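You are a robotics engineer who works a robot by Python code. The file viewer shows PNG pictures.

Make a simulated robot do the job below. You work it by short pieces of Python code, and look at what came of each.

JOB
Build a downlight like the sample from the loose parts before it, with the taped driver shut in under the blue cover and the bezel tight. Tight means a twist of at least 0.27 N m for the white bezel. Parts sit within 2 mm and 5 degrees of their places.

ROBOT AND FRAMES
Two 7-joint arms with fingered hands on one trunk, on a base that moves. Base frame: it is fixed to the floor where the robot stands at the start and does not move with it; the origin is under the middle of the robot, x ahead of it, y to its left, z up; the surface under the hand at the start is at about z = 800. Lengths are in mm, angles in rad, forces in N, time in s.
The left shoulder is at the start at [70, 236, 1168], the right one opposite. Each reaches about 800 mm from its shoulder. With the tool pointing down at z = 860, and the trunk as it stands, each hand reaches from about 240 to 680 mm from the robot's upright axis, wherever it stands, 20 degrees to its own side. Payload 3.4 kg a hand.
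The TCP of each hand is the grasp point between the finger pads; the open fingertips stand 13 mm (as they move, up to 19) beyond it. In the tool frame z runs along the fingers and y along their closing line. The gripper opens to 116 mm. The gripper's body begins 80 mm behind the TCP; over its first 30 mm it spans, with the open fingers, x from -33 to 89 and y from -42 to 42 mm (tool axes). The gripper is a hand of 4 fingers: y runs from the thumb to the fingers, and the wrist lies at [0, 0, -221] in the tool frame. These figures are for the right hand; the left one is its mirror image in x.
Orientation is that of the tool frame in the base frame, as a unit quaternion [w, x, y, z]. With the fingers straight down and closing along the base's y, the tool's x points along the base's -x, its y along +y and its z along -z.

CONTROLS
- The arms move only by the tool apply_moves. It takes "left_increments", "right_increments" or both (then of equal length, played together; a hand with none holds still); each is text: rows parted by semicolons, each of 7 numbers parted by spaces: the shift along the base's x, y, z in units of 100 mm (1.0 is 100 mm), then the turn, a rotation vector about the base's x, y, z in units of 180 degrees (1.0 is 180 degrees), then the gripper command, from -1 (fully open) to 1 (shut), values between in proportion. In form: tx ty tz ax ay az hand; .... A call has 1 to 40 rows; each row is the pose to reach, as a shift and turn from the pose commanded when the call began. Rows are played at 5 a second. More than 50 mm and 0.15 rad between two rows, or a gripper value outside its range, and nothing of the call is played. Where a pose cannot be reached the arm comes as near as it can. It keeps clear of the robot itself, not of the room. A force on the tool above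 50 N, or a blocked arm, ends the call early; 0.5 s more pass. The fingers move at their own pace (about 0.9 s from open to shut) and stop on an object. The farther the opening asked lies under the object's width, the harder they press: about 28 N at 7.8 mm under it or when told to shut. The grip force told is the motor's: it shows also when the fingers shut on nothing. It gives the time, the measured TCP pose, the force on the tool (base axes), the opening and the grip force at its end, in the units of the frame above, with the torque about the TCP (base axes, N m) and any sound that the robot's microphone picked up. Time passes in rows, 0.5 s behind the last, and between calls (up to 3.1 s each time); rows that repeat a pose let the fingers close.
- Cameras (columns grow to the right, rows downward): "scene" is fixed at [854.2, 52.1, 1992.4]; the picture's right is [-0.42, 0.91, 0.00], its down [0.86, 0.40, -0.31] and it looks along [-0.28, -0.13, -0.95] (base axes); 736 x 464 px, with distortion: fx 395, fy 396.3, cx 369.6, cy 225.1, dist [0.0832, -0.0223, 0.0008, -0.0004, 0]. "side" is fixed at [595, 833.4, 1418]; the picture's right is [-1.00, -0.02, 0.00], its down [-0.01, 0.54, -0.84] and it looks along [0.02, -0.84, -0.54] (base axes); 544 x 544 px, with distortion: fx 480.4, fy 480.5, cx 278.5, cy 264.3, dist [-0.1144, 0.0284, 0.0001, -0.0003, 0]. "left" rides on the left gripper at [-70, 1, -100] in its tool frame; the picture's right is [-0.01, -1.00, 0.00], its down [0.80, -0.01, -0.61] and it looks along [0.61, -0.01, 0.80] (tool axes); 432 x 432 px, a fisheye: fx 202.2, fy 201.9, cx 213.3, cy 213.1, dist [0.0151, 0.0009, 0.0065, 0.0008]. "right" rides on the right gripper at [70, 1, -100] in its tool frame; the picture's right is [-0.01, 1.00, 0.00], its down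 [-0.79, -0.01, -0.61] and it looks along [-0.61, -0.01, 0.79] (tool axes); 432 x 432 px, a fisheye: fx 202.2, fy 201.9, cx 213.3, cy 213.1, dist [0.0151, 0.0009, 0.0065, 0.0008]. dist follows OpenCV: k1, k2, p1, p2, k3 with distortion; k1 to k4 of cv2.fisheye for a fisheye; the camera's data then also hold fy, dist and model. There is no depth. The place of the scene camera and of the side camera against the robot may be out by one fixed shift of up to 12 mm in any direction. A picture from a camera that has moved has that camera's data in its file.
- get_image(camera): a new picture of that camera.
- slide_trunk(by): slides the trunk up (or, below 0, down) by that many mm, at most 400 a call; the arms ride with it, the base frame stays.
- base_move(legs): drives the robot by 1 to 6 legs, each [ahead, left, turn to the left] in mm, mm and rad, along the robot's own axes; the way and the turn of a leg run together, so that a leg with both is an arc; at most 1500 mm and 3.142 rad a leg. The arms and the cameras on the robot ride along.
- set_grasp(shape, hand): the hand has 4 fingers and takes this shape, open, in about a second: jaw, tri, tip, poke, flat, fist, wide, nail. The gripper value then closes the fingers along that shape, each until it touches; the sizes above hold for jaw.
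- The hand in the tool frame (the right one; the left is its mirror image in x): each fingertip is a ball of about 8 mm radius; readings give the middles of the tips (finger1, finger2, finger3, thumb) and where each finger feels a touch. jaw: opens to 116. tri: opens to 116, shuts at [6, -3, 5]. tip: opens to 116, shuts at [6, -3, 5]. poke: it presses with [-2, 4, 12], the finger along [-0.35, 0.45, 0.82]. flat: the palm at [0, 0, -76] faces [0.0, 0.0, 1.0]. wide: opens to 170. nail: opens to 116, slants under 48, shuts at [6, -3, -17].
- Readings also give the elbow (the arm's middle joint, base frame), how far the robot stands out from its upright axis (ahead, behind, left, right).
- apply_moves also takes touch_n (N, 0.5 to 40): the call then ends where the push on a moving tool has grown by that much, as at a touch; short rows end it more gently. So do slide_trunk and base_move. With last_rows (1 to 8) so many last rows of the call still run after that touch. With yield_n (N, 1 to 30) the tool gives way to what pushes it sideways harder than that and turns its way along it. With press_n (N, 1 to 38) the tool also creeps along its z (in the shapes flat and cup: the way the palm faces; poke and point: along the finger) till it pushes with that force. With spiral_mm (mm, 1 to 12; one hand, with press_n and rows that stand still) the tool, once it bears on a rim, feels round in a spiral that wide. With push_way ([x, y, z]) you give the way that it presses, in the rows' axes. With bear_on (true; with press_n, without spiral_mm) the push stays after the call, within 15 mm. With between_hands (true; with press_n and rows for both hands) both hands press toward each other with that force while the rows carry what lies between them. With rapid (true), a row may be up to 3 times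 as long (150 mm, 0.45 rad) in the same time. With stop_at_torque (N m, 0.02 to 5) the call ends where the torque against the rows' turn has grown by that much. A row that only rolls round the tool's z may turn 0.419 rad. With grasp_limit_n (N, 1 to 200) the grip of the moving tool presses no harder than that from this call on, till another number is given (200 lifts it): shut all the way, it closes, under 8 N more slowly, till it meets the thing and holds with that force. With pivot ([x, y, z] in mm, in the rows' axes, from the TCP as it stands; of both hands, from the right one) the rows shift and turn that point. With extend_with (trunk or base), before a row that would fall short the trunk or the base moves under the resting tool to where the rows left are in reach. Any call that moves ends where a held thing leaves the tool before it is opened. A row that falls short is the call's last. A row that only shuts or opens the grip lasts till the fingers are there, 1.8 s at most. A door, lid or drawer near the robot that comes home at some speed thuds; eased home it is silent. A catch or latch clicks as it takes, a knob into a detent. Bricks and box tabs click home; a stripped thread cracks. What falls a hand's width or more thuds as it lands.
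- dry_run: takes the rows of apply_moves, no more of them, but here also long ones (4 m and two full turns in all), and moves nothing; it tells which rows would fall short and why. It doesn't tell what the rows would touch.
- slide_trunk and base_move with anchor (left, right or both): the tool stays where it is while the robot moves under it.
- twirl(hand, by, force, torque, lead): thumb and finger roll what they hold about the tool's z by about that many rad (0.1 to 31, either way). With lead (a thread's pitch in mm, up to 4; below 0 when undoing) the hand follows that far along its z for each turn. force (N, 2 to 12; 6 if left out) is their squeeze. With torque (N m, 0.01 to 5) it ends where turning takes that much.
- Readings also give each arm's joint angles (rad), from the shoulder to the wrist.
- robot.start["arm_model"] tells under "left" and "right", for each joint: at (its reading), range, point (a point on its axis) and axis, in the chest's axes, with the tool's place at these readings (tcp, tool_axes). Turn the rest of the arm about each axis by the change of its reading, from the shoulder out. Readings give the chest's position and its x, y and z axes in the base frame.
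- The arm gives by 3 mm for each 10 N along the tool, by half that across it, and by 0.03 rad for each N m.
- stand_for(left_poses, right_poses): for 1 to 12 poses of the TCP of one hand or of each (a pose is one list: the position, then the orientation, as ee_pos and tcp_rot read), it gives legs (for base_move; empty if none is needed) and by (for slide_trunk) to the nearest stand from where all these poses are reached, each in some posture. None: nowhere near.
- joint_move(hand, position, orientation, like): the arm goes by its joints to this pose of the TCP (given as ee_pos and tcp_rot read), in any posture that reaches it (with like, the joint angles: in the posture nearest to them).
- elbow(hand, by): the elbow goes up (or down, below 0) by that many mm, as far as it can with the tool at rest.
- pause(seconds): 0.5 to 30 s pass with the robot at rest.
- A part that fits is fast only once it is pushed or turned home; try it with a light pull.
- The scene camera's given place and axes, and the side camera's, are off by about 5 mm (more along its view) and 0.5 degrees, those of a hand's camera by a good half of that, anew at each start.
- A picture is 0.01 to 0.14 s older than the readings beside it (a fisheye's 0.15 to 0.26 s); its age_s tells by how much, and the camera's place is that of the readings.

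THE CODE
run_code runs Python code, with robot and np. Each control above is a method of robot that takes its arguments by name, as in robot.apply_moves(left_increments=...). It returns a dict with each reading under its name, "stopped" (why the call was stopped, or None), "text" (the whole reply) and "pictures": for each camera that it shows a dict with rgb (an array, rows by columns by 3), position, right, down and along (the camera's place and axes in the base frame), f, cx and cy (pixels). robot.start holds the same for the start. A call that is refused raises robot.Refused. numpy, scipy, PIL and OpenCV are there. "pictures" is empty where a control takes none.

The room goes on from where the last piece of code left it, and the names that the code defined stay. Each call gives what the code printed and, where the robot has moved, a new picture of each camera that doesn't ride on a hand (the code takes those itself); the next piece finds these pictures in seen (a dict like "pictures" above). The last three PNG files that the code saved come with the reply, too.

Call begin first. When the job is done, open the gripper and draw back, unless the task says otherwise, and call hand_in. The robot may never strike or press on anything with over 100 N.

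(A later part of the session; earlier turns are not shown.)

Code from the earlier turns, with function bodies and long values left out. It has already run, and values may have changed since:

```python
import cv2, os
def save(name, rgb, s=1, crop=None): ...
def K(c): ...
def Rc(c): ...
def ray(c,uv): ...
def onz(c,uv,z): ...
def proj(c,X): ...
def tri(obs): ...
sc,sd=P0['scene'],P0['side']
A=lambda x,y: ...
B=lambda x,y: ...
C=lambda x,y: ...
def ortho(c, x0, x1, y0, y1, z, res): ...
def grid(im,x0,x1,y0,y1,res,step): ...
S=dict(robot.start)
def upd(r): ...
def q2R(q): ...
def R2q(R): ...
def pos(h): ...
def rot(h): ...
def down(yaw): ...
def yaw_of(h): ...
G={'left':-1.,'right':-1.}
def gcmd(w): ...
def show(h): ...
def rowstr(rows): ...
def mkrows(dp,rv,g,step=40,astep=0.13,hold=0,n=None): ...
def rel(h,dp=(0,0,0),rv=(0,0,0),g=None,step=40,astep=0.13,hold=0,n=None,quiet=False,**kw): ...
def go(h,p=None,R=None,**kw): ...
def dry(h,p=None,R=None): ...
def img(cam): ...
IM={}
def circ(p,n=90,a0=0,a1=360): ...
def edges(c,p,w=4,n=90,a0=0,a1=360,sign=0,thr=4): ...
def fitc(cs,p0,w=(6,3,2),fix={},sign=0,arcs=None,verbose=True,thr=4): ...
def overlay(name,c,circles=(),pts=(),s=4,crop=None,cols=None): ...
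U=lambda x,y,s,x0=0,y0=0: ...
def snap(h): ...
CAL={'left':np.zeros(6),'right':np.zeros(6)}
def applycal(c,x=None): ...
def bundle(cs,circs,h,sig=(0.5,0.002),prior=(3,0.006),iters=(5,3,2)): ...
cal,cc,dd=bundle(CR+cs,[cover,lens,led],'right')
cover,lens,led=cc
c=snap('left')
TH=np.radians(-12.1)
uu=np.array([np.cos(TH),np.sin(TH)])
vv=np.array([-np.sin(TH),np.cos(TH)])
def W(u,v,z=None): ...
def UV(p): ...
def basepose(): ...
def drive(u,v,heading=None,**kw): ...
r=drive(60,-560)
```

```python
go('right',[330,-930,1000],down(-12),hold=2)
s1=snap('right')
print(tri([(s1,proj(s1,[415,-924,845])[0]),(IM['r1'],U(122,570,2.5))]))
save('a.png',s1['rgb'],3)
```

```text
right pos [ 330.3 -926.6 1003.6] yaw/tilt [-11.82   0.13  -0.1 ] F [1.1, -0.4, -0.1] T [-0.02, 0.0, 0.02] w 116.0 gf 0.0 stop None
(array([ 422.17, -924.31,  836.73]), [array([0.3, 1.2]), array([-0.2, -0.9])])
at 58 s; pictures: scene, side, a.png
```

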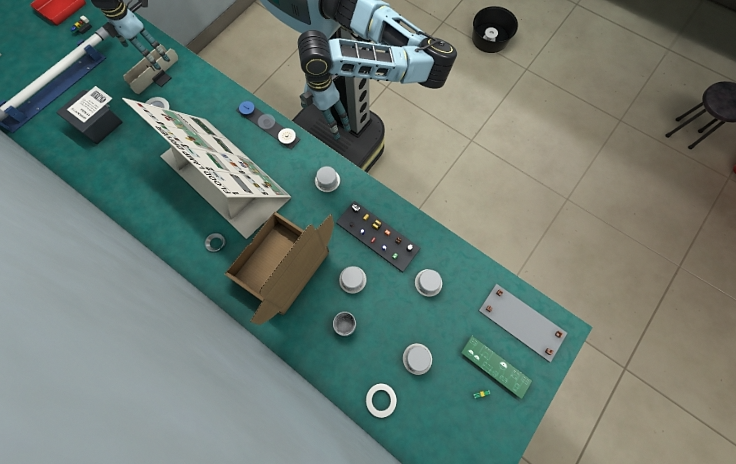

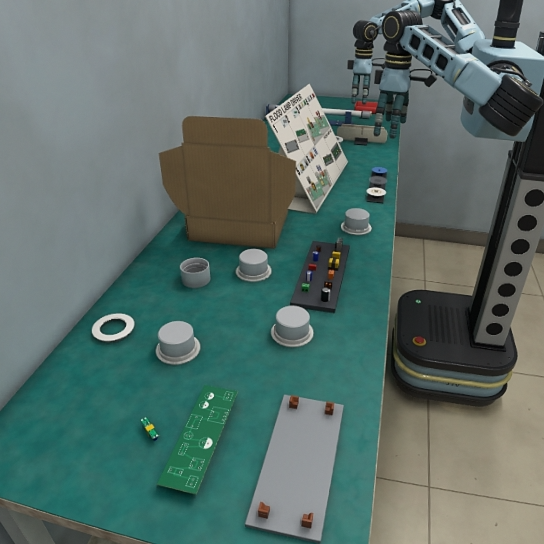

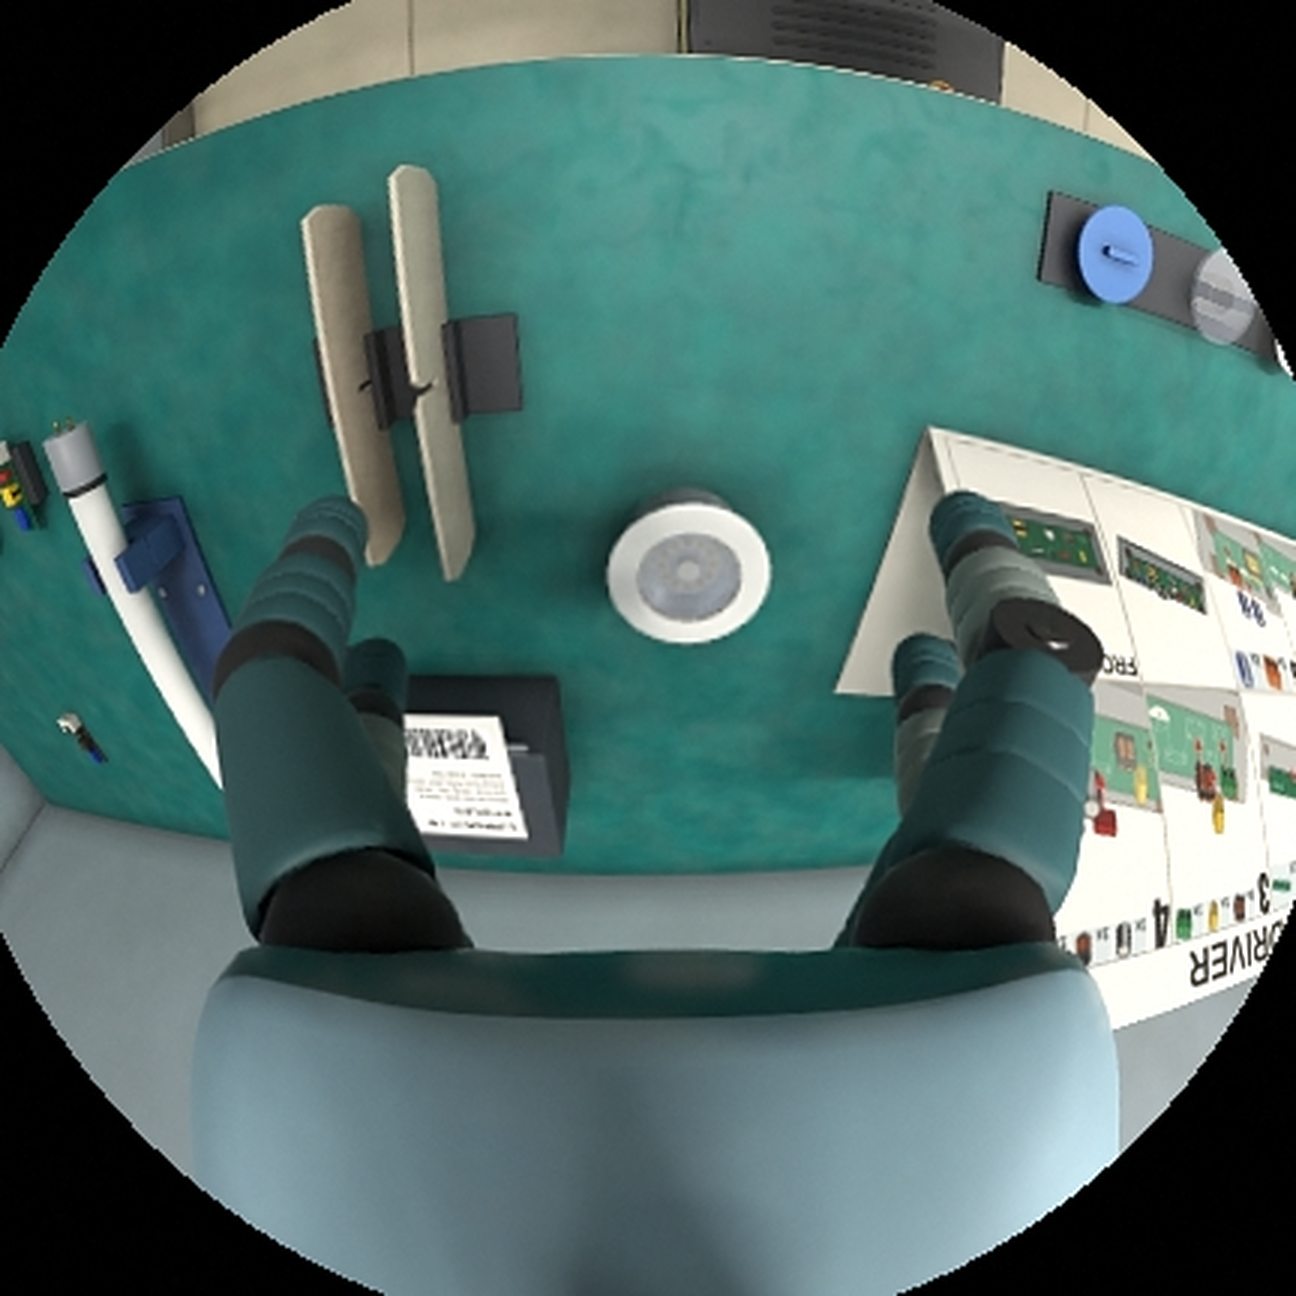

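```python
go('right',[420,-925,900],down(-12),hold=2,step=25)
s2=snap('right')
go('right',[440,-930,890],down(-12),hold=2,step=25)
s3=snap('right')
go('right',[345,-905,880],down(-12),hold=2,step=25)
s4=snap('right')
save('a.png',s3['rgb'],6,(130,60,300,220))
save('b.png',s4['rgb'],6,(130,150,300,310))
sb=fitc([s1,s2,s3,s4],[420,-924,842,41],w=(8,4,2))
si=fitc([s1,s2,s3,s4],[sb[0],sb[1],sb[2],26],w=(4,2))
```

```text
right pos [ 418.6 -926.7  898.1] yaw/tilt [-11.82   0.13  -0.1 ] F [-0.5, 0.0, -0.5] T [0.0, 0.01, 0.01] w 116.0 gf 0.1 stop None
right pos [ 434.7 -930.5  890.7] yaw/tilt [-12.29  -0.26   0.32] F [0.5, -0.1, -0.3] T [-0.02, 0.0, 0.02] w 116.0 gf 0.0 stop None
right pos [ 346.  -905.   879.8] yaw/tilt [-11.82  -0.55  -0.29] F [0.4, 0.3, 0.3] T [-0.01, 0.0, 0.0] w 116.0 gf 0.0 stop None
fit [ 424.02 -924.65  839.75   41.92] med px [0.26, 0.32, 0.66, 0.24] [90, 90, 90, 90]
fit [ 424.23 -924.74  840.61   26.87] med px [0.23, 0.27, 0.9, 0.21] [90, 90, 74, 75]
at 62 s; pictures: scene, side, a.png, b.png
```

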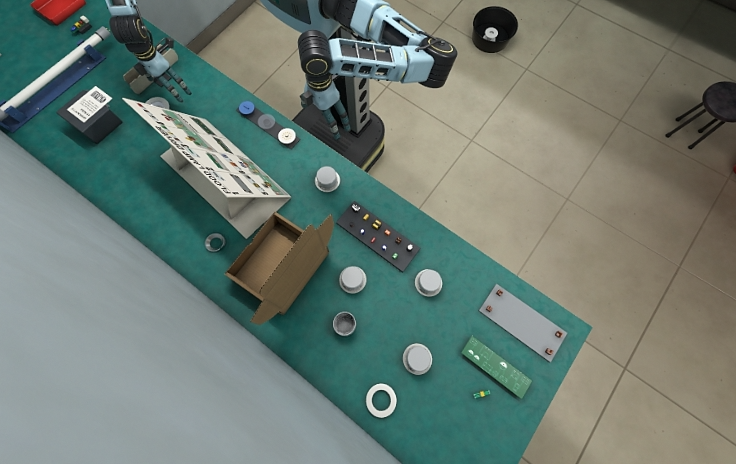

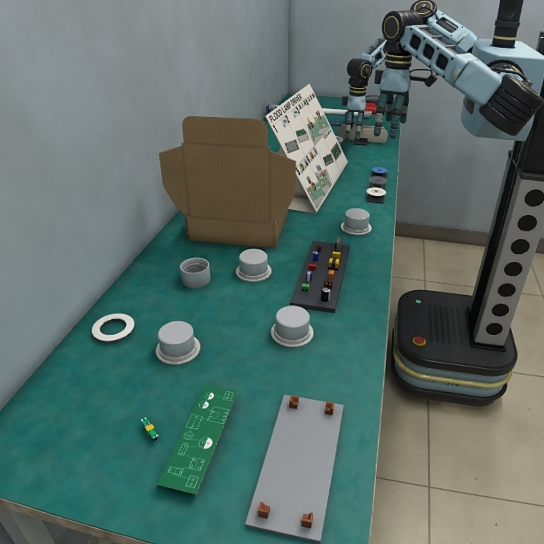

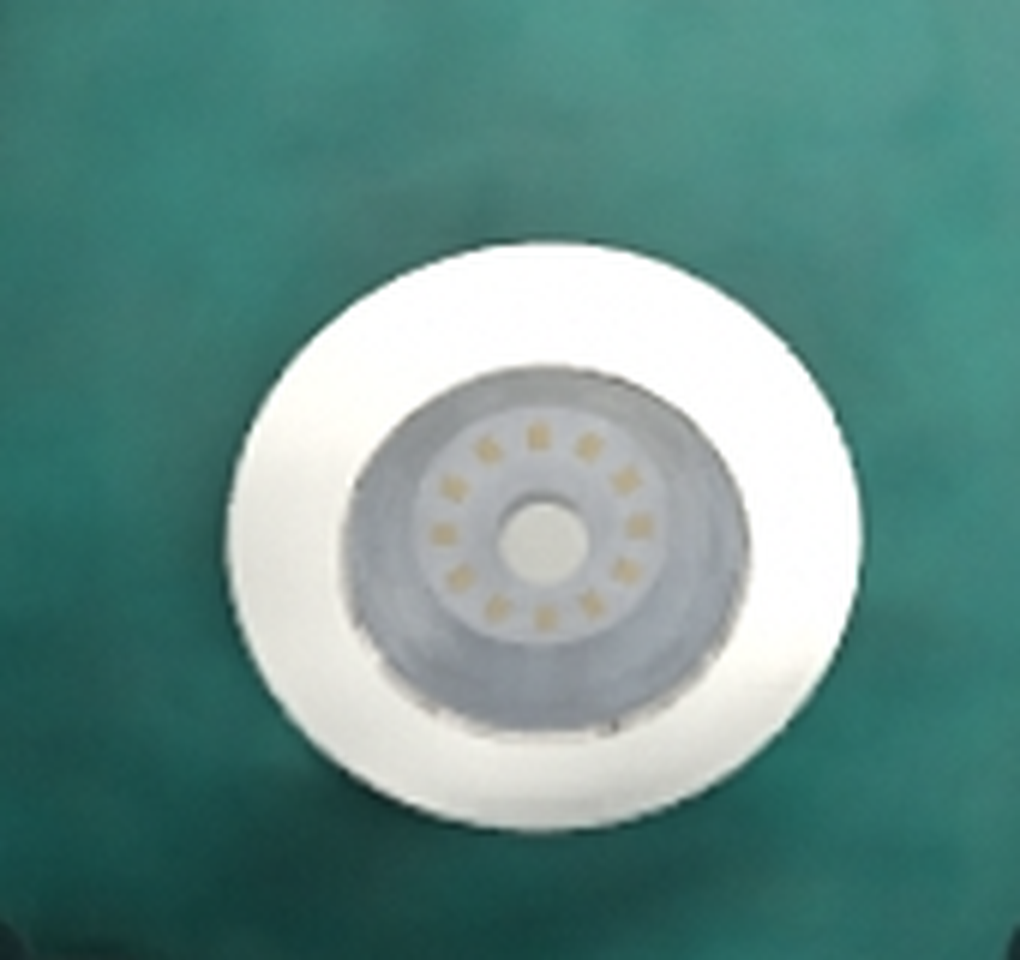

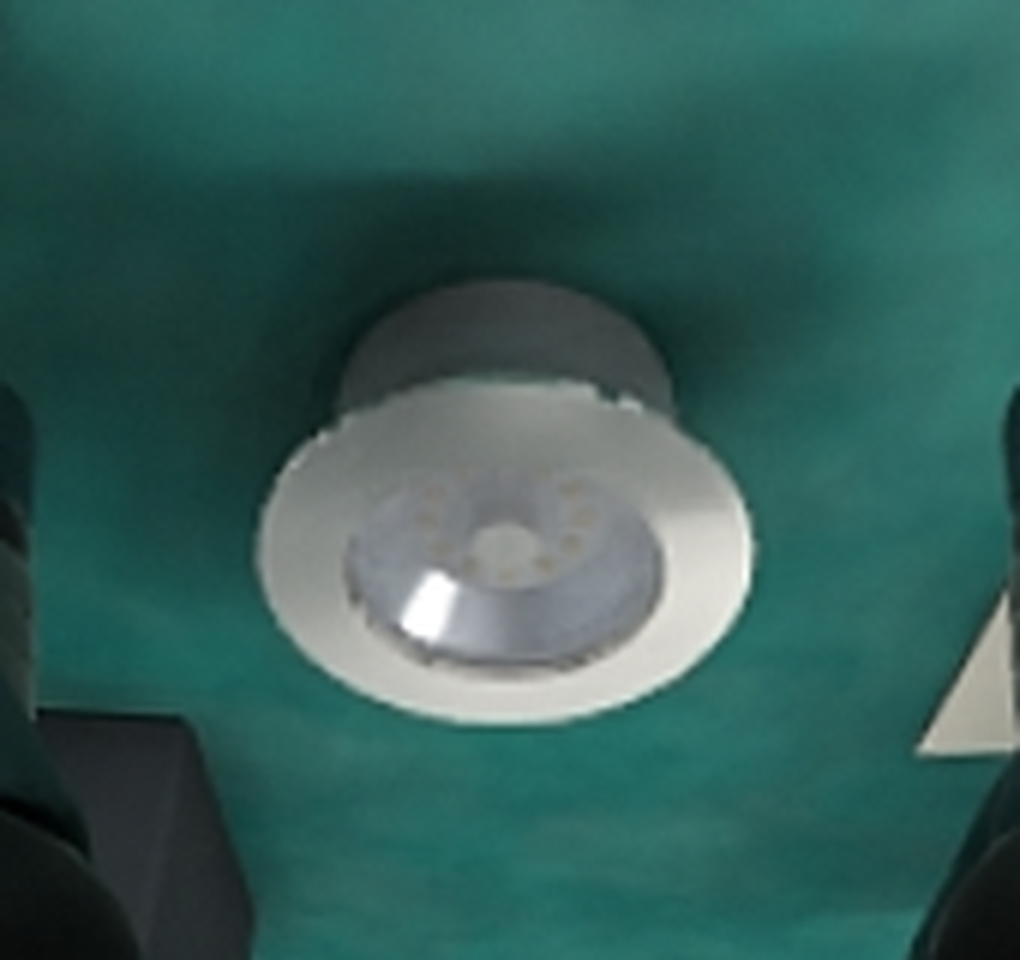

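```python
ss=[s2,s3,s4]
rb=fitc([s1,s2,s3],[424,-924.7,826,18],w=(4,2),thr=2)
print('knob',tri([(s3,U(545,545,6,130,60)),(s4,U(507,551,6,130,150))]))
hb=fitc([s4],[424,-924.7,799,33],fix={0:424.1,1:-924.7,3:33},arcs=[(120,220)],w=(4,2),thr=2)
print('sheet corner',tri([(s1,U(931,428,3)),(IM['r4'],U(366,707,4,50,60)),(IM['r2'],U(141,663,3))]))
print('sheet back corner',tri([(s1,U(835,692,3)),(s4,U(917,755,6,130,150))]))
e,er=tri([(sc,A(987,556)),(sd,(455,490))]); print('estop',e,er)
print('col',onz(sc,A(865,345),e[2]-8),onz(sc,A(1035,408),e[2]-8), onz(IM['under'],U(195,420,3),e[2]-8),onz(IM['under'],U(152,565,3),e[2]-8),onz(IM['under'],U(122,380,3),e[2]-8))
save('a.png',seen['side']['rgb'],3,(330,0,544,430))
save('b.png',sc['rgb'],4,(380,0,620,240))
```

```text
fit [ 419.2  -924.    837.58   16.96] med px [1.21, 0.18, 0.15] [73, 88, 90]
knob (array([ 422.36, -924.07,  835.07]), [array([-0.,  0.]), array([ 0., -0.])])
fit [ 424.1  -924.7   798.64   33.  ] med px [0.13] [90]
sheet corner (array([ 377.92, -780.82,  803.22]), [array([-0.3, -0.2]), array([ 0.8, -0.1]), array([-0.4,  0.3])])
sheet back corner (array([ 560.68, -841.43,  800.26]), [array([ 0.1, -0. ]), array([-0., -0.])])
estop [147.25 117.1  251.97] [array([ 0.3, -0.8]), array([-1.5,  0.3])]
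col [ -42.27 -118.1   243.97] [-51.07  99.85 243.97] [-61.31 107.94 243.97] [ -64.11 -120.14  243.97] [-173.     95.55  243.97]
at 62 s; pictures: a.png, b.png
```

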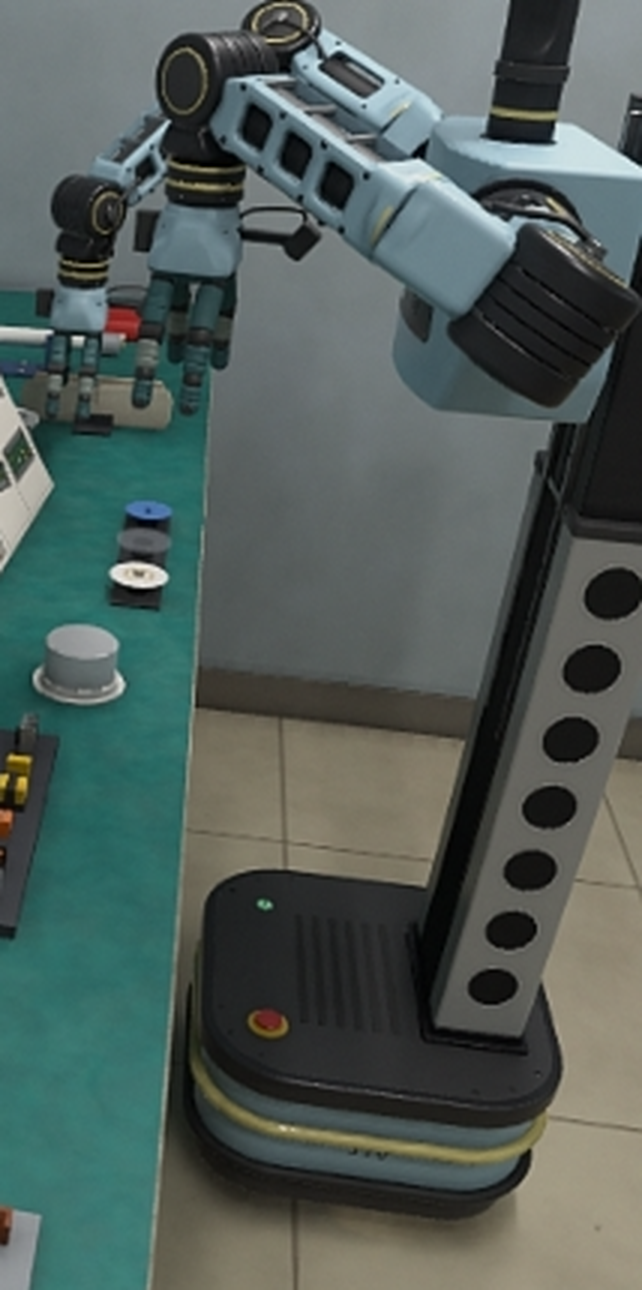

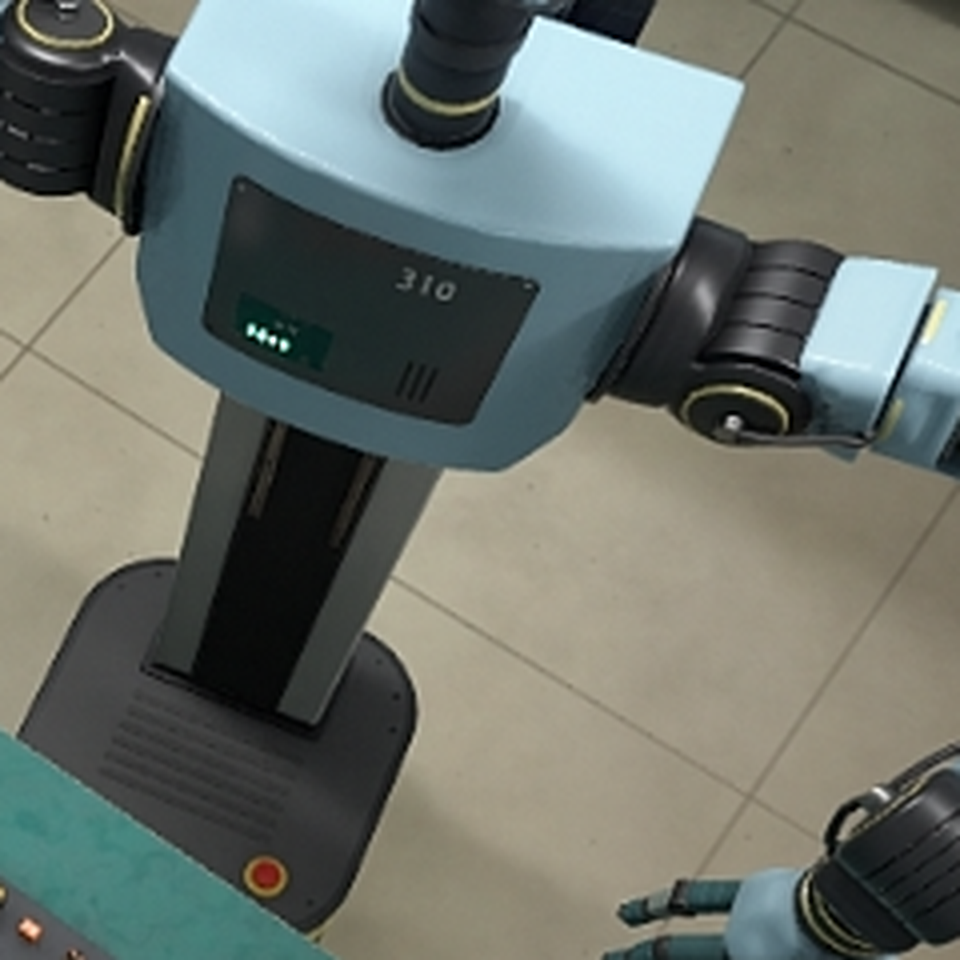

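```python
go('right',[270,-900,960],down(-12),step=30)
ims=[]
TIPS={}
for shp in('tip','nail','tri'):
    upd(robot.set_grasp(shape=shp,hand='right')); G['right']=-1
    print(shp,'open',S['right_gripper_width'],S['right_fingertips'])
    for w in (60,40,20,0):
        rel('right',g=gcmd(w),hold=3,quiet=True); print('  ',w,S['right_gripper_width'],S['right_fingertips'],S['right_grasp_force'])
        TIPS[shp,w]=S['right_fingertips']
        if w in(60,20,0): ims.append(snap('right')['rgb'])
save('a.png',np.vstack([np.hstack(ims[i*3:i*3+3]) for i in range(3)]))
print(S['text'])
```

```text
right pos [ 272.4 -901.   960.6] yaw/tilt [-11.93   0.23   0.02] F [0.3, 0.1, -0.4] T [0.03, -0.03, -0.01] w 116.0 gf 0.0 stop None
tip open 116.0 [[19.4, 66.1, 5.4], [-18.6, 66.5, 4.8], [-19.4, -65.2, 5.3], [18.8, -66.8, 4.2]]
   60 59.4 [[19.5, 38.2, 5.0], [-18.7, 38.2, 5.2], [-18.8, -37.6, 4.8], [18.7, -38.3, 5.3]] 0.1
   40 39.0 [[19.2, 26.6, 4.9], [-18.5, 26.8, 5.3], [-19.2, -27.4, 4.3], [19.1, -28.4, 4.5]] 0.1
   20 20.0 [[19.4, 18.3, 6.1], [-19.0, 17.8, 4.6], [-19.1, -18.3, 4.9], [18.8, -17.4, 3.8]] 0.1
   0 0.1 [[18.1, 3.6, 4.0], [-19.0, 4.9, 4.1], [-19.2, -4.9, 4.0], [18.3, -5.3, 2.9]] 28.0
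nail open 113.4 [[19.9, 62.2, 5.8], [-19.1, 57.9, 7.2], [-19.4, -57.1, 7.8], [18.6, -59.8, 6.9]]
   60 59.9 [[18.3, 38.1, -6.7], [-19.3, 38.0, -6.1], [-18.8, -37.4, -6.2], [19.3, -38.7, -6.1]] 0.1
   40 39.0 [[18.8, 25.3, -15.3], [-19.1, 26.0, -16.5], [-19.9, -25.5, -16.1], [18.9, -26.5, -15.4]] 0.1
   20 19.3 [[19.3, 18.2, -17.6], [-18.6, 18.1, -17.5], [-19.3, -18.7, -18.5], [19.0, -17.4, -18.2]] 0.0
   0 0.0 [[18.6, 4.8, -19.9], [-19.0, 5.1, -19.4], [-19.3, -4.9, -19.3], [19.8, -4.2, -18.7]] 28.4
tri open 114.4 [[19.1, 58.9, 7.3], [-18.4, 58.5, 6.1], [-18.9, -59.4, 6.2], [19.5, -64.2, 5.1]]
   60 59.4 [[18.1, 38.5, 5.1], [-18.8, 36.9, 4.9], [-19.2, -37.6, 5.7], [19.4, -37.4, 5.3]] 0.1
   40 38.7 [[18.6, 28.1, 5.0], [-18.4, 27.8, 4.4], [-18.5, -26.7, 4.0], [19.4, -27.5, 5.3]] 0.1
   20 20.7 [[18.9, 17.7, 4.3], [-18.6, 17.0, 4.7], [-18.9, -18.5, 5.0], [18.9, -18.0, 4.1]] 0.0
   0 0.1 [[19.4, 6.2, 3.6], [-19.5, 4.3, 4.7], [-18.4, -4.6, 3.8], [19.1, -2.5, 2.6]] 28.5
clock: 87.5
left_ee_pos: [344.3, -309.0, 1082.0]
left_tcp_rot: [0.002, 0.982, -0.19, 0.002]
left_wrist_force: [-0.6, 0.6, 0.1]
left_mean force: [0.17, 0.11, 0.18]
left_wrist_torque: [0.02, -0.01, 0.02]
left_gripper_width: 116.0
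left_grasp_force: 0.0
left_shape: jaw
left_fingertips: [[-19.3, 67.0, 5.7], [19.1, 66.3, 5.6], [19.4, -66.5, 5.0], [-18.6, -65.8, 5.1]]
left_joint angles: [-0.927, 1.66, 1.412, 2.19, -1.23, 1.918, 2.159]
left_elbow: [157.3, -91.5, 1188.0]
right_ee_pos: [272.1, -900.9, 960.7]
right_tcp_rot: [-0.003, 0.104, 0.995, 0.0]
right_wrist_force: [0.2, -0.2, 0.3]
right_mean force: [-0.04, 0.12, -0.02]
right_wrist_torque: [0.0, -0.01, 0.0]
right_gripper_width: 0.1
right_grasp_force: 28.5
right_shape: tri
right_fingertips: [[19.4, 6.2, 3.6], [-19.5, 4.3, 4.7], [-18.4, -4.6, 3.8], [19.1, -2.5, 2.6]]
right_joint angles: [-0.541, 2.157, 0.473, 2.173, -1.22, 1.185, 2.396]
right_elbow: [23.0, -1046.2, 1290.1]
right joints allow a turn about the tool's z of: [0.698, -5.411]
trunk travel left (down, up): [-669.0, 271.0]
robot x, y, heading: [-56.2, -561.0, -0.211]
stands out: [441.0, 263.0, 572.0, 534.0]
chest position: [-53.6, -563.4, 1161.0]
chest axes: [[0.979, -0.2037, -0.0018], [0.2037, 0.979, -0.0003], [0.0018, -0.0001, 1.0]]
at 88 s; pictures: scene, side, a.png
```

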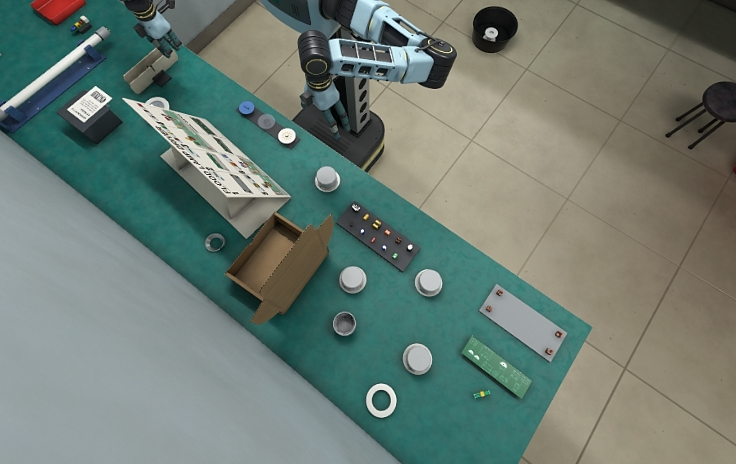

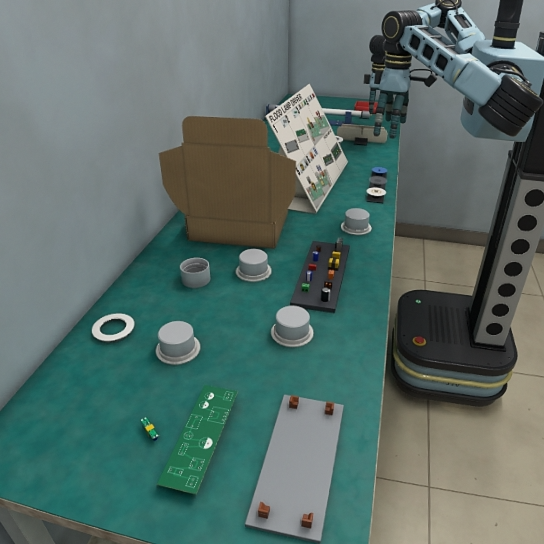

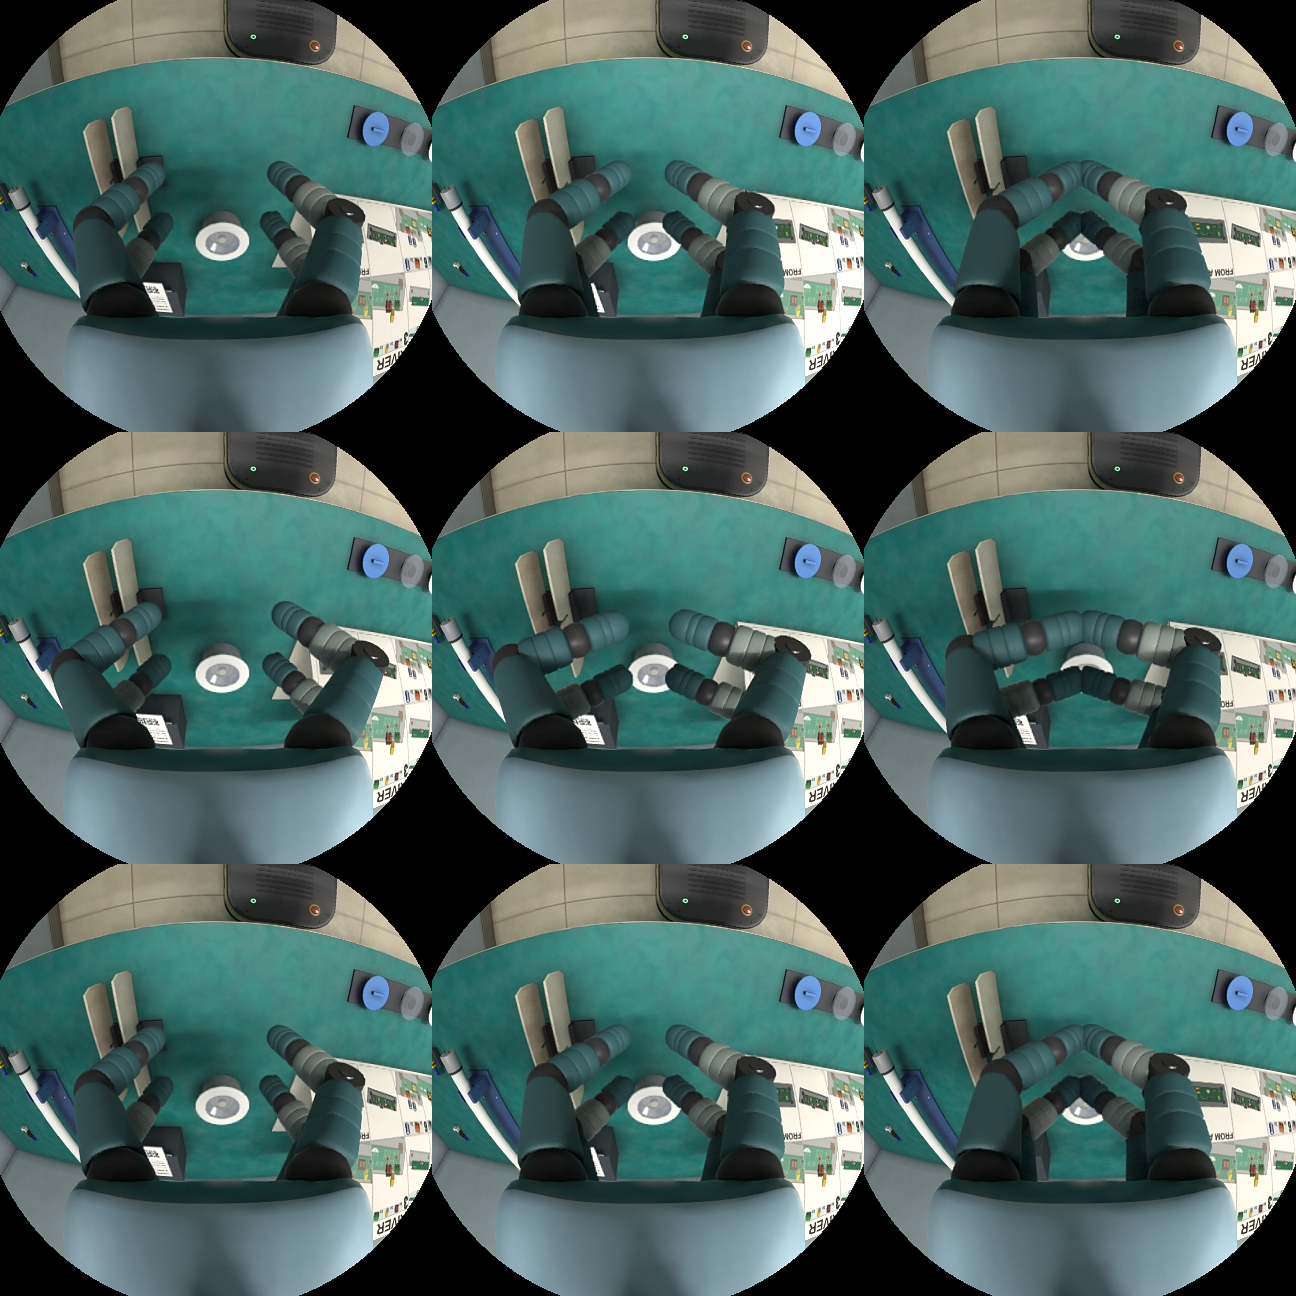

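```python
upd(robot.set_grasp(shape='jaw',hand='right')); G['right']=-1
go('right',[200,-1000,1050],down(0))
CL=[]
for p,yw in [([330,-480,960],168),([320,-530,900],168),([315,-560,890],168),([315,-540,890],125),([310,-540,900],80),([310,-570,890],35),([300,-550,890],-12),([300,-520,930],-12),([300,-560,890],-55),([310,-540,900],-90)]:
    go('left',p,down(yw),step=25,astep=0.14,hold=3)
    CL.append(snap('left')); print(S['left_joint angles'])
ims=[overlay(None,c,[cover,lens,led],s=1) for c in CL[:9]]
save('a.png',np.vstack([np.hstack(ims[i*3:i*3+3]) for i in range(3)]))
call,ccl,dd=bundle(CL,[cover,lens,led],'left',iters=(7,4,2))
```

```text
right pos [  199.6 -1000.1  1049.2] yaw/tilt [-0.11 -0.11  0.23] F [0.4, 1.6, 1.1] T [-0.03, 0.01, -0.02] w 116.0 gf 0.0 stop None
left pos [ 330.2 -480.   959.4] yaw/tilt [167.94  -0.35   0.08] F [-0.4, -0.1, -0.4] T [-0.01, 0.01, 0.0] w 116.0 gf 0.0 stop None
[-0.874, 2.32, 0.909, 2.264, -1.281, 1.204, 2.798]
left pos [ 318.8 -532.6  899. ] yaw/tilt [167.94   0.25  -0.2 ] F [0.6, 0.0, 0.6] T [-0.01, 0.02, 0.01] w 116.0 gf 0.1 stop None
[-1.054, 2.56, 0.92, 2.18, -1.382, 1.054, 2.972]
left pos [ 316.9 -542.7  895.4] yaw/tilt [167.83   0.25  -0.2 ] F [-0.1, -0.3, 0.3] T [0.02, 0.0, -0.02] w 116.0 gf 0.1 stop None
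[-1.141, 2.564, 1.004, 2.157, -1.429, 1.112, 3.009]
left pos [ 315.6 -539.1  892.4] yaw/tilt [125.33  -0.15   0.05] F [0.2, -0.1, 0.7] T [0.03, -0.02, 0.0] w 116.0 gf 0.1 stop None
[-1.141, 2.559, 0.988, 2.166, -1.445, 1.101, 2.271]
left pos [ 309.3 -539.8  899.3] yaw/tilt [80.02  0.06  0.25] F [0.5, -0.1, -0.1] T [0.01, 0.02, 0.03] w 116.0 gf 0.1 stop None
[-1.147, 2.55, 1.012, 2.189, -1.445, 1.127, 1.499]
left pos [ 310.9 -545.3  898.7] yaw/tilt [68.81  0.47 -0.32] F [0.5, -0.2, 0.3] T [0.0, 0.01, 0.01] w 116.0 gf 0.1 stop None
[-1.155, 2.562, 1.019, 2.173, -1.44, 1.117, 1.302]
left pos [ 305.9 -545.4  896. ] yaw/tilt [42.82  0.37 -0.64] F [0.0, -0.5, 0.2] T [-0.01, -0.01, 0.05] w 116.0 gf 0.1 stop None
[-1.155, 2.564, 1.012, 2.187, -1.454, 1.105, 0.866]
left pos [ 301.1 -519.7  931.7] yaw/tilt [-11.93  -0.23  -0.02] F [-0.1, 0.0, 0.1] T [-0.01, 0.01, -0.03] w 116.0 gf 0.0 stop None
[-1.038, 2.45, 1.016, 2.283, -1.382, 1.168, -0.134]
left pos [ 302.3 -546.   901.8] yaw/tilt [-41.94   0.    -0.  ] F [-0.1, -0.5, -0.1] T [0.02, -0.01, -0.02] w 116.0 gf 0.1 stop None
[-1.155, 2.562, 1.042, 2.203, -1.449, 1.138, -0.592]
left pos [ 308.3 -539.7  899.3] yaw/tilt [-90.24  -0.     0.32] F [0.2, 0.1, 0.2] T [0.04, 0.0, 0.04] w 116.0 gf 0.0 stop None
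[-1.152, 2.545, 1.026, 2.194, -1.449, 1.138, -1.464]
cal [-0.57  1.88  1.79] [ 0.33 -0.01  0.3 ] sd [0.43 1.86 2.39] [0.1  0.19 0.25]
[[ 282.62 -673.23  820.09   26.24]
 [ 302.69 -585.05  820.91   29.34]
 [ 322.65 -496.28  819.35   29.62]]
[[0.8  1.04 3.3  0.19]
 [0.35 0.42 3.27 0.21]
 [0.3  0.34 3.28 0.21]]
per-view rms [0.54 0.27 0.41] [0.06 0.08 0.23]
at 107 s; pictures: scene, side, a.png
```

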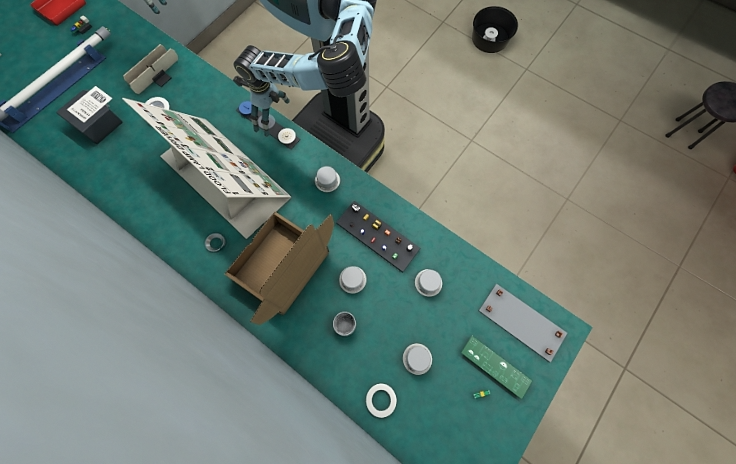

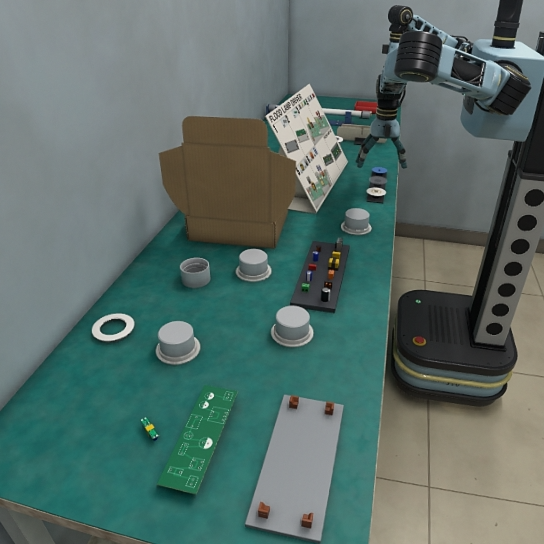

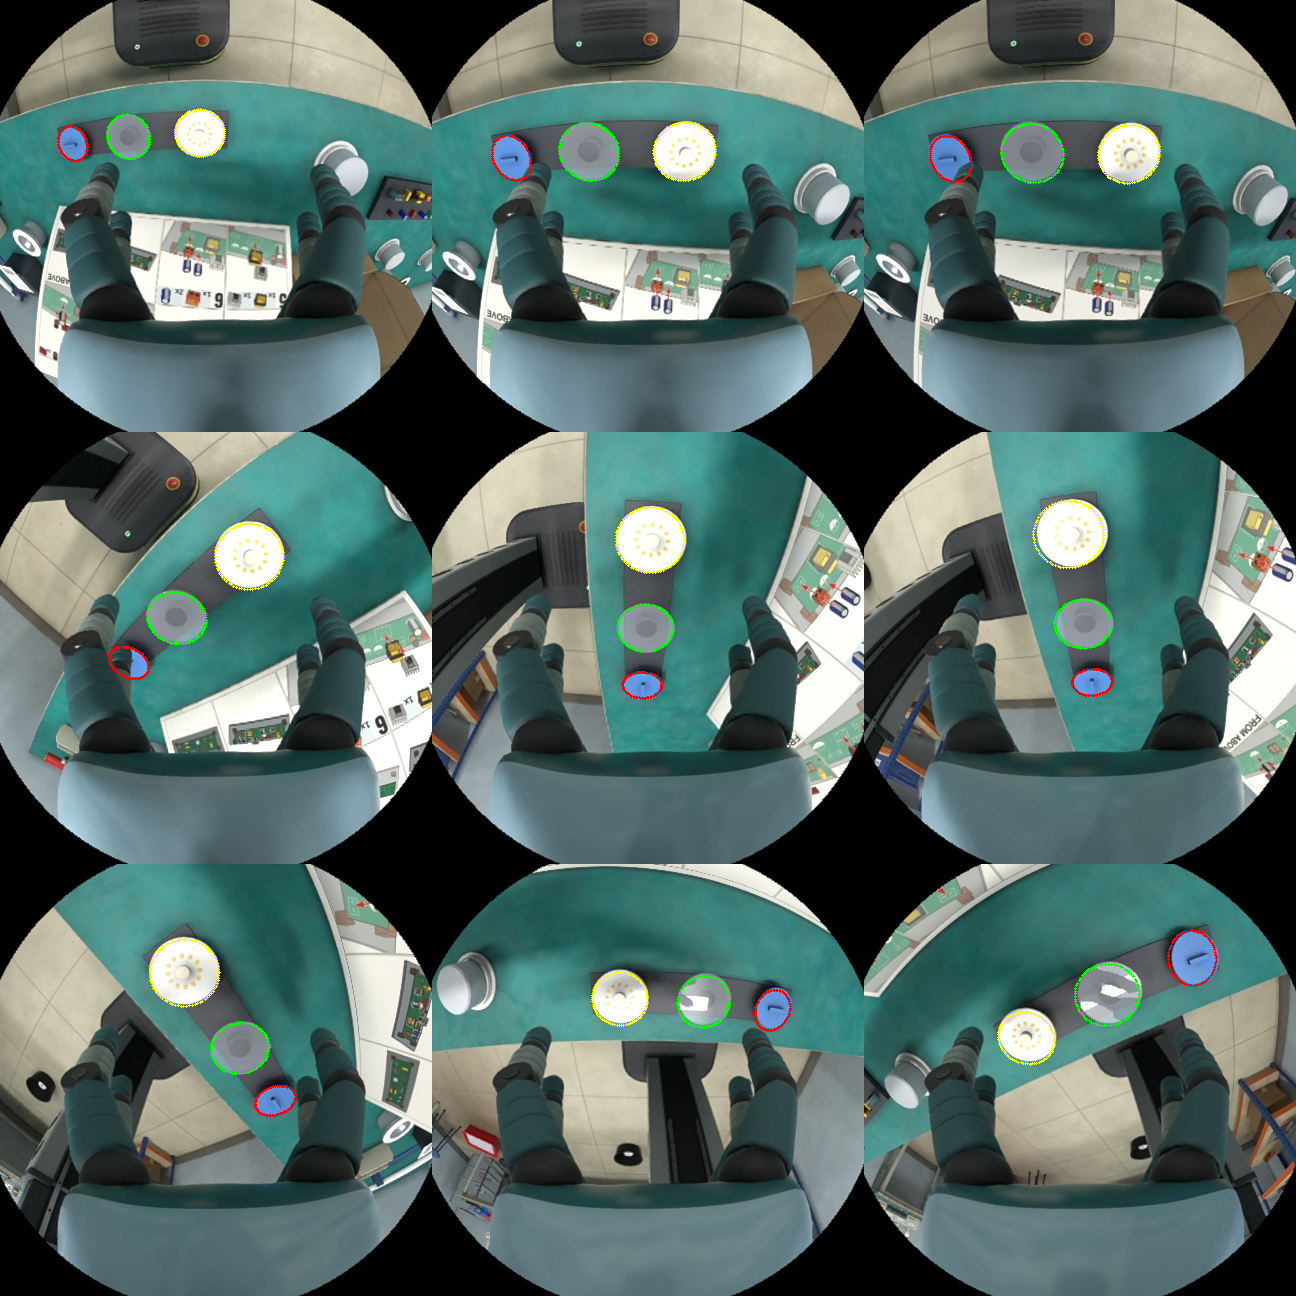

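```python
CAL['left']=call.copy()
go('left',[330,-400,1000],down(-12),step=30)
go('left',W(400,-250,1080),down(80),step=30)
def toolplane(c,xp,res=0.2,y=(-85,85),z=(-85,25)):
    ys=np.arange(y[0],y[1],res); zs=np.arange(z[0],z[1],res)
    Z,Y=np.meshgrid(zs,ys,indexing='ij')
    P=c['tR'].apply(np.c_[np.full(Y.size,xp),Y.ravel(),Z.ravel()])+c['tp']
    uv=proj(c,P).reshape(Y.shape+(2,)).astype(np.float32)
    im=cv2.remap(np.ascontiguousarray(c['rgb']),uv[...,0],uv[...,1],cv2.INTER_CUBIC)
    im=np.clip(255*(im/255.)**0.7,0,255).astype(np.uint8)
    for a in range(-80,90,10):
        k=int((a-y[0])/res); im[::6,k]=(255,255,0); cv2.putText(im,str(a),(k,10),0,0.35,(255,255,0),1)
    for a in range(-80,25,10):
        k=int((a-z[0])/res); im[k,::6]=(255,255,0); cv2.putText(im,str(a),(0,k),0,0.35,(255,255,0),1)
    return im
ims=[]
for w in (4,12,48,76):
    rel('right',g=gcmd(w),hold=4,quiet=True); c=snap('right'); im=toolplane(c,19)
    ft=S['right_fingertips']; print(w,S['right_gripper_width'],ft)
    for f in (ft[0],ft[3]): cv2.circle(im,(int((f[1]+85)/.2),int((f[2]+85)/.2)),40,(255,0,0),1)
    ims.append(im)
save('a.png',np.vstack([np.hstack(ims[:2]),np.hstack(ims[2:])]))
```

```text
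left pos [ 332.9 -398.2  999.8] yaw/tilt [-11.59  -0.28  -0.6 ] F [-0.3, 0.4, -0.4] T [0.01, -0.02, 0.02] w 116.0 gf 0.1 stop None
left pos [ 337.  -329.6 1081.6] yaw/tilt [79.54  0.15  0.18] F [-0.8, 0.3, 0.0] T [0.0, 0.04, -0.04] w 116.0 gf 0.0 stop None
4 4.4 [[19.3, 10.1, 4.7], [-19.4, 10.6, 5.2], [-19.1, -9.0, 5.3], [18.9, -10.1, 3.6]]
12 11.5 [[18.9, 14.4, 4.7], [-19.1, 13.9, 5.3], [-18.3, -14.1, 4.8], [18.6, -14.0, 3.8]]
48 47.2 [[18.5, 32.2, 4.8], [-19.2, 32.3, 5.3], [-19.0, -33.2, 5.2], [18.8, -32.1, 3.5]]
76 75.3 [[19.1, 44.8, 4.7], [-18.9, 45.1, 5.1], [-18.6, -45.3, 4.8], [19.3, -46.1, 5.5]]
at 124 s; pictures: scene, side, a.png
```

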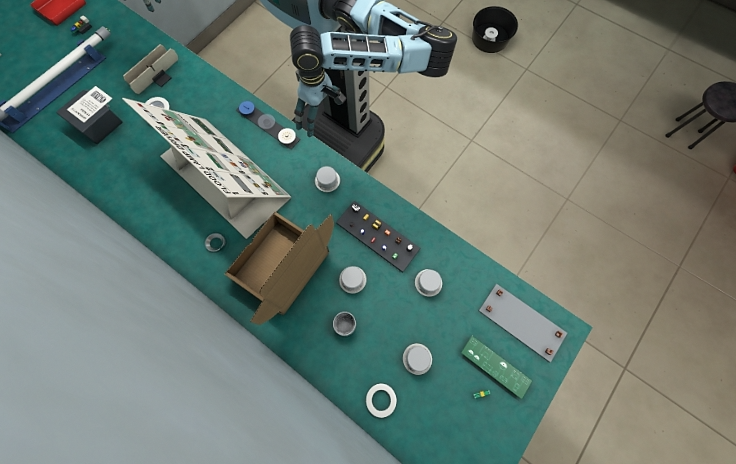

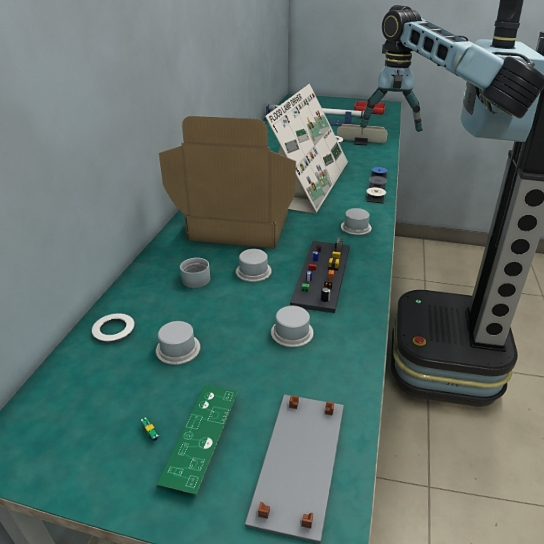

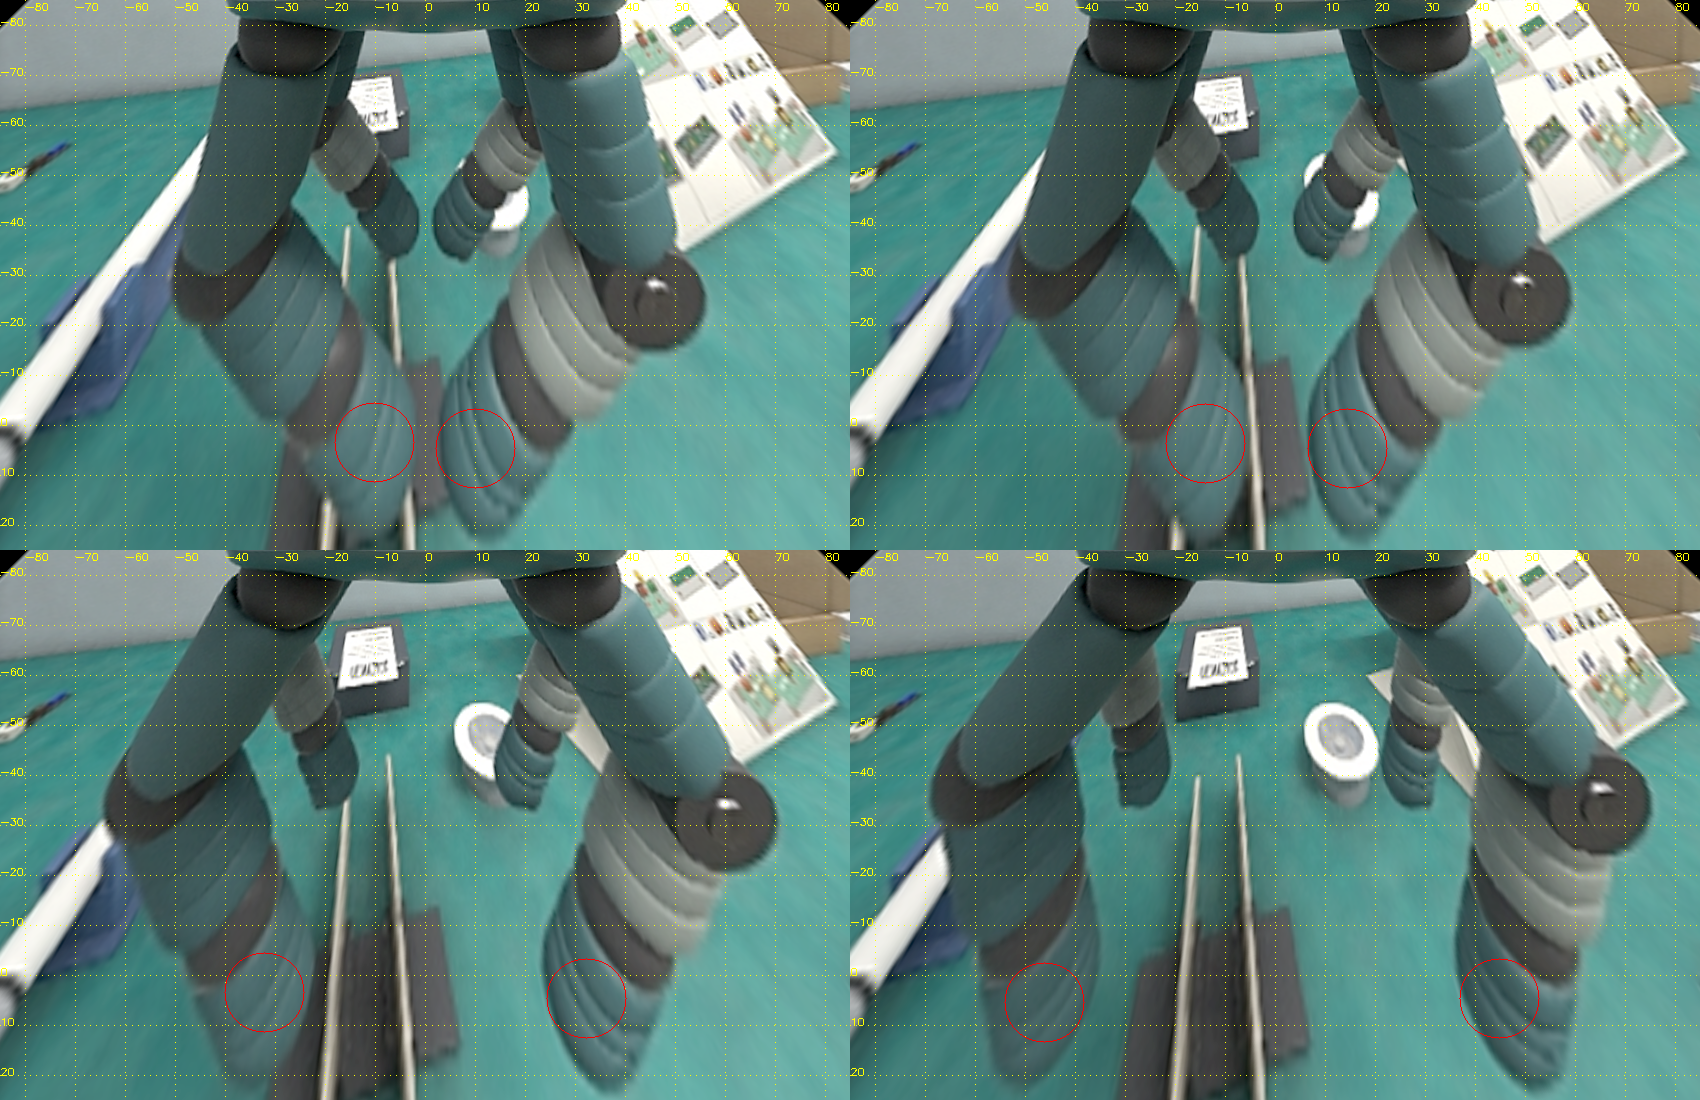

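```python
leg=onz(IM['under'],U(838,385,3),0); print('leg',leg,UV(leg))
rel('right',g=-1,quiet=True)
go('right',W(390,-860,1060),down(-12))
go('left',W(390,-260,1060),down(120))
r=upd(robot.slide_trunk(by=100)); print(r['stopped'],S['chest position'],pos('left'),pos('right'))
r=drive(60,270)
show('left');show('right');print(S['left_elbow'],S['right_elbow'])
```

```text
leg [528.41 540.52   0.  ] [403.37 639.28]
right pos [ 199.3 -921.7 1062.4] yaw/tilt [-11.82  -0.46  -0.05] F [-0.7, -0.3, 0.3] T [0.01, -0.01, -0.03] w 115.9 gf 0.0 stop None
left pos [ 324.4 -336.6 1060.2] yaw/tilt [120.16   0.11  -0.2 ] F [1.7, 0.6, 0.2] T [-0.06, 0.0, 0.01] w 116.0 gf 0.1 stop None
None [-54.7, -563.2, 1261.2] [ 325.3 -336.7 1158.5] [ 200.8 -920.3 1160.9]
base [110.5  247.7   -0.21] [ 56.12 265.36] None stands out [401.0, 263.0, 572.0, 573.0]
left pos [ 492.6  474.9 1159.6] yaw/tilt [120.16   0.11  -0.2 ] F [-0.1, 0.1, -0.7] T [0.01, -0.03, 0.01] w 116.0 gf 0.1 stop None
right pos [ 366.8 -109.4 1160.7] yaw/tilt [-11.82  -0.48   0.18] F [0.4, 0.1, 0.5] T [0.02, 0.01, 0.03] w 115.9 gf 0.1 stop None
[321.6, 721.0, 1313.2] [101.8, -261.0, 1334.7]
at 134 s; pictures: scene, side
```

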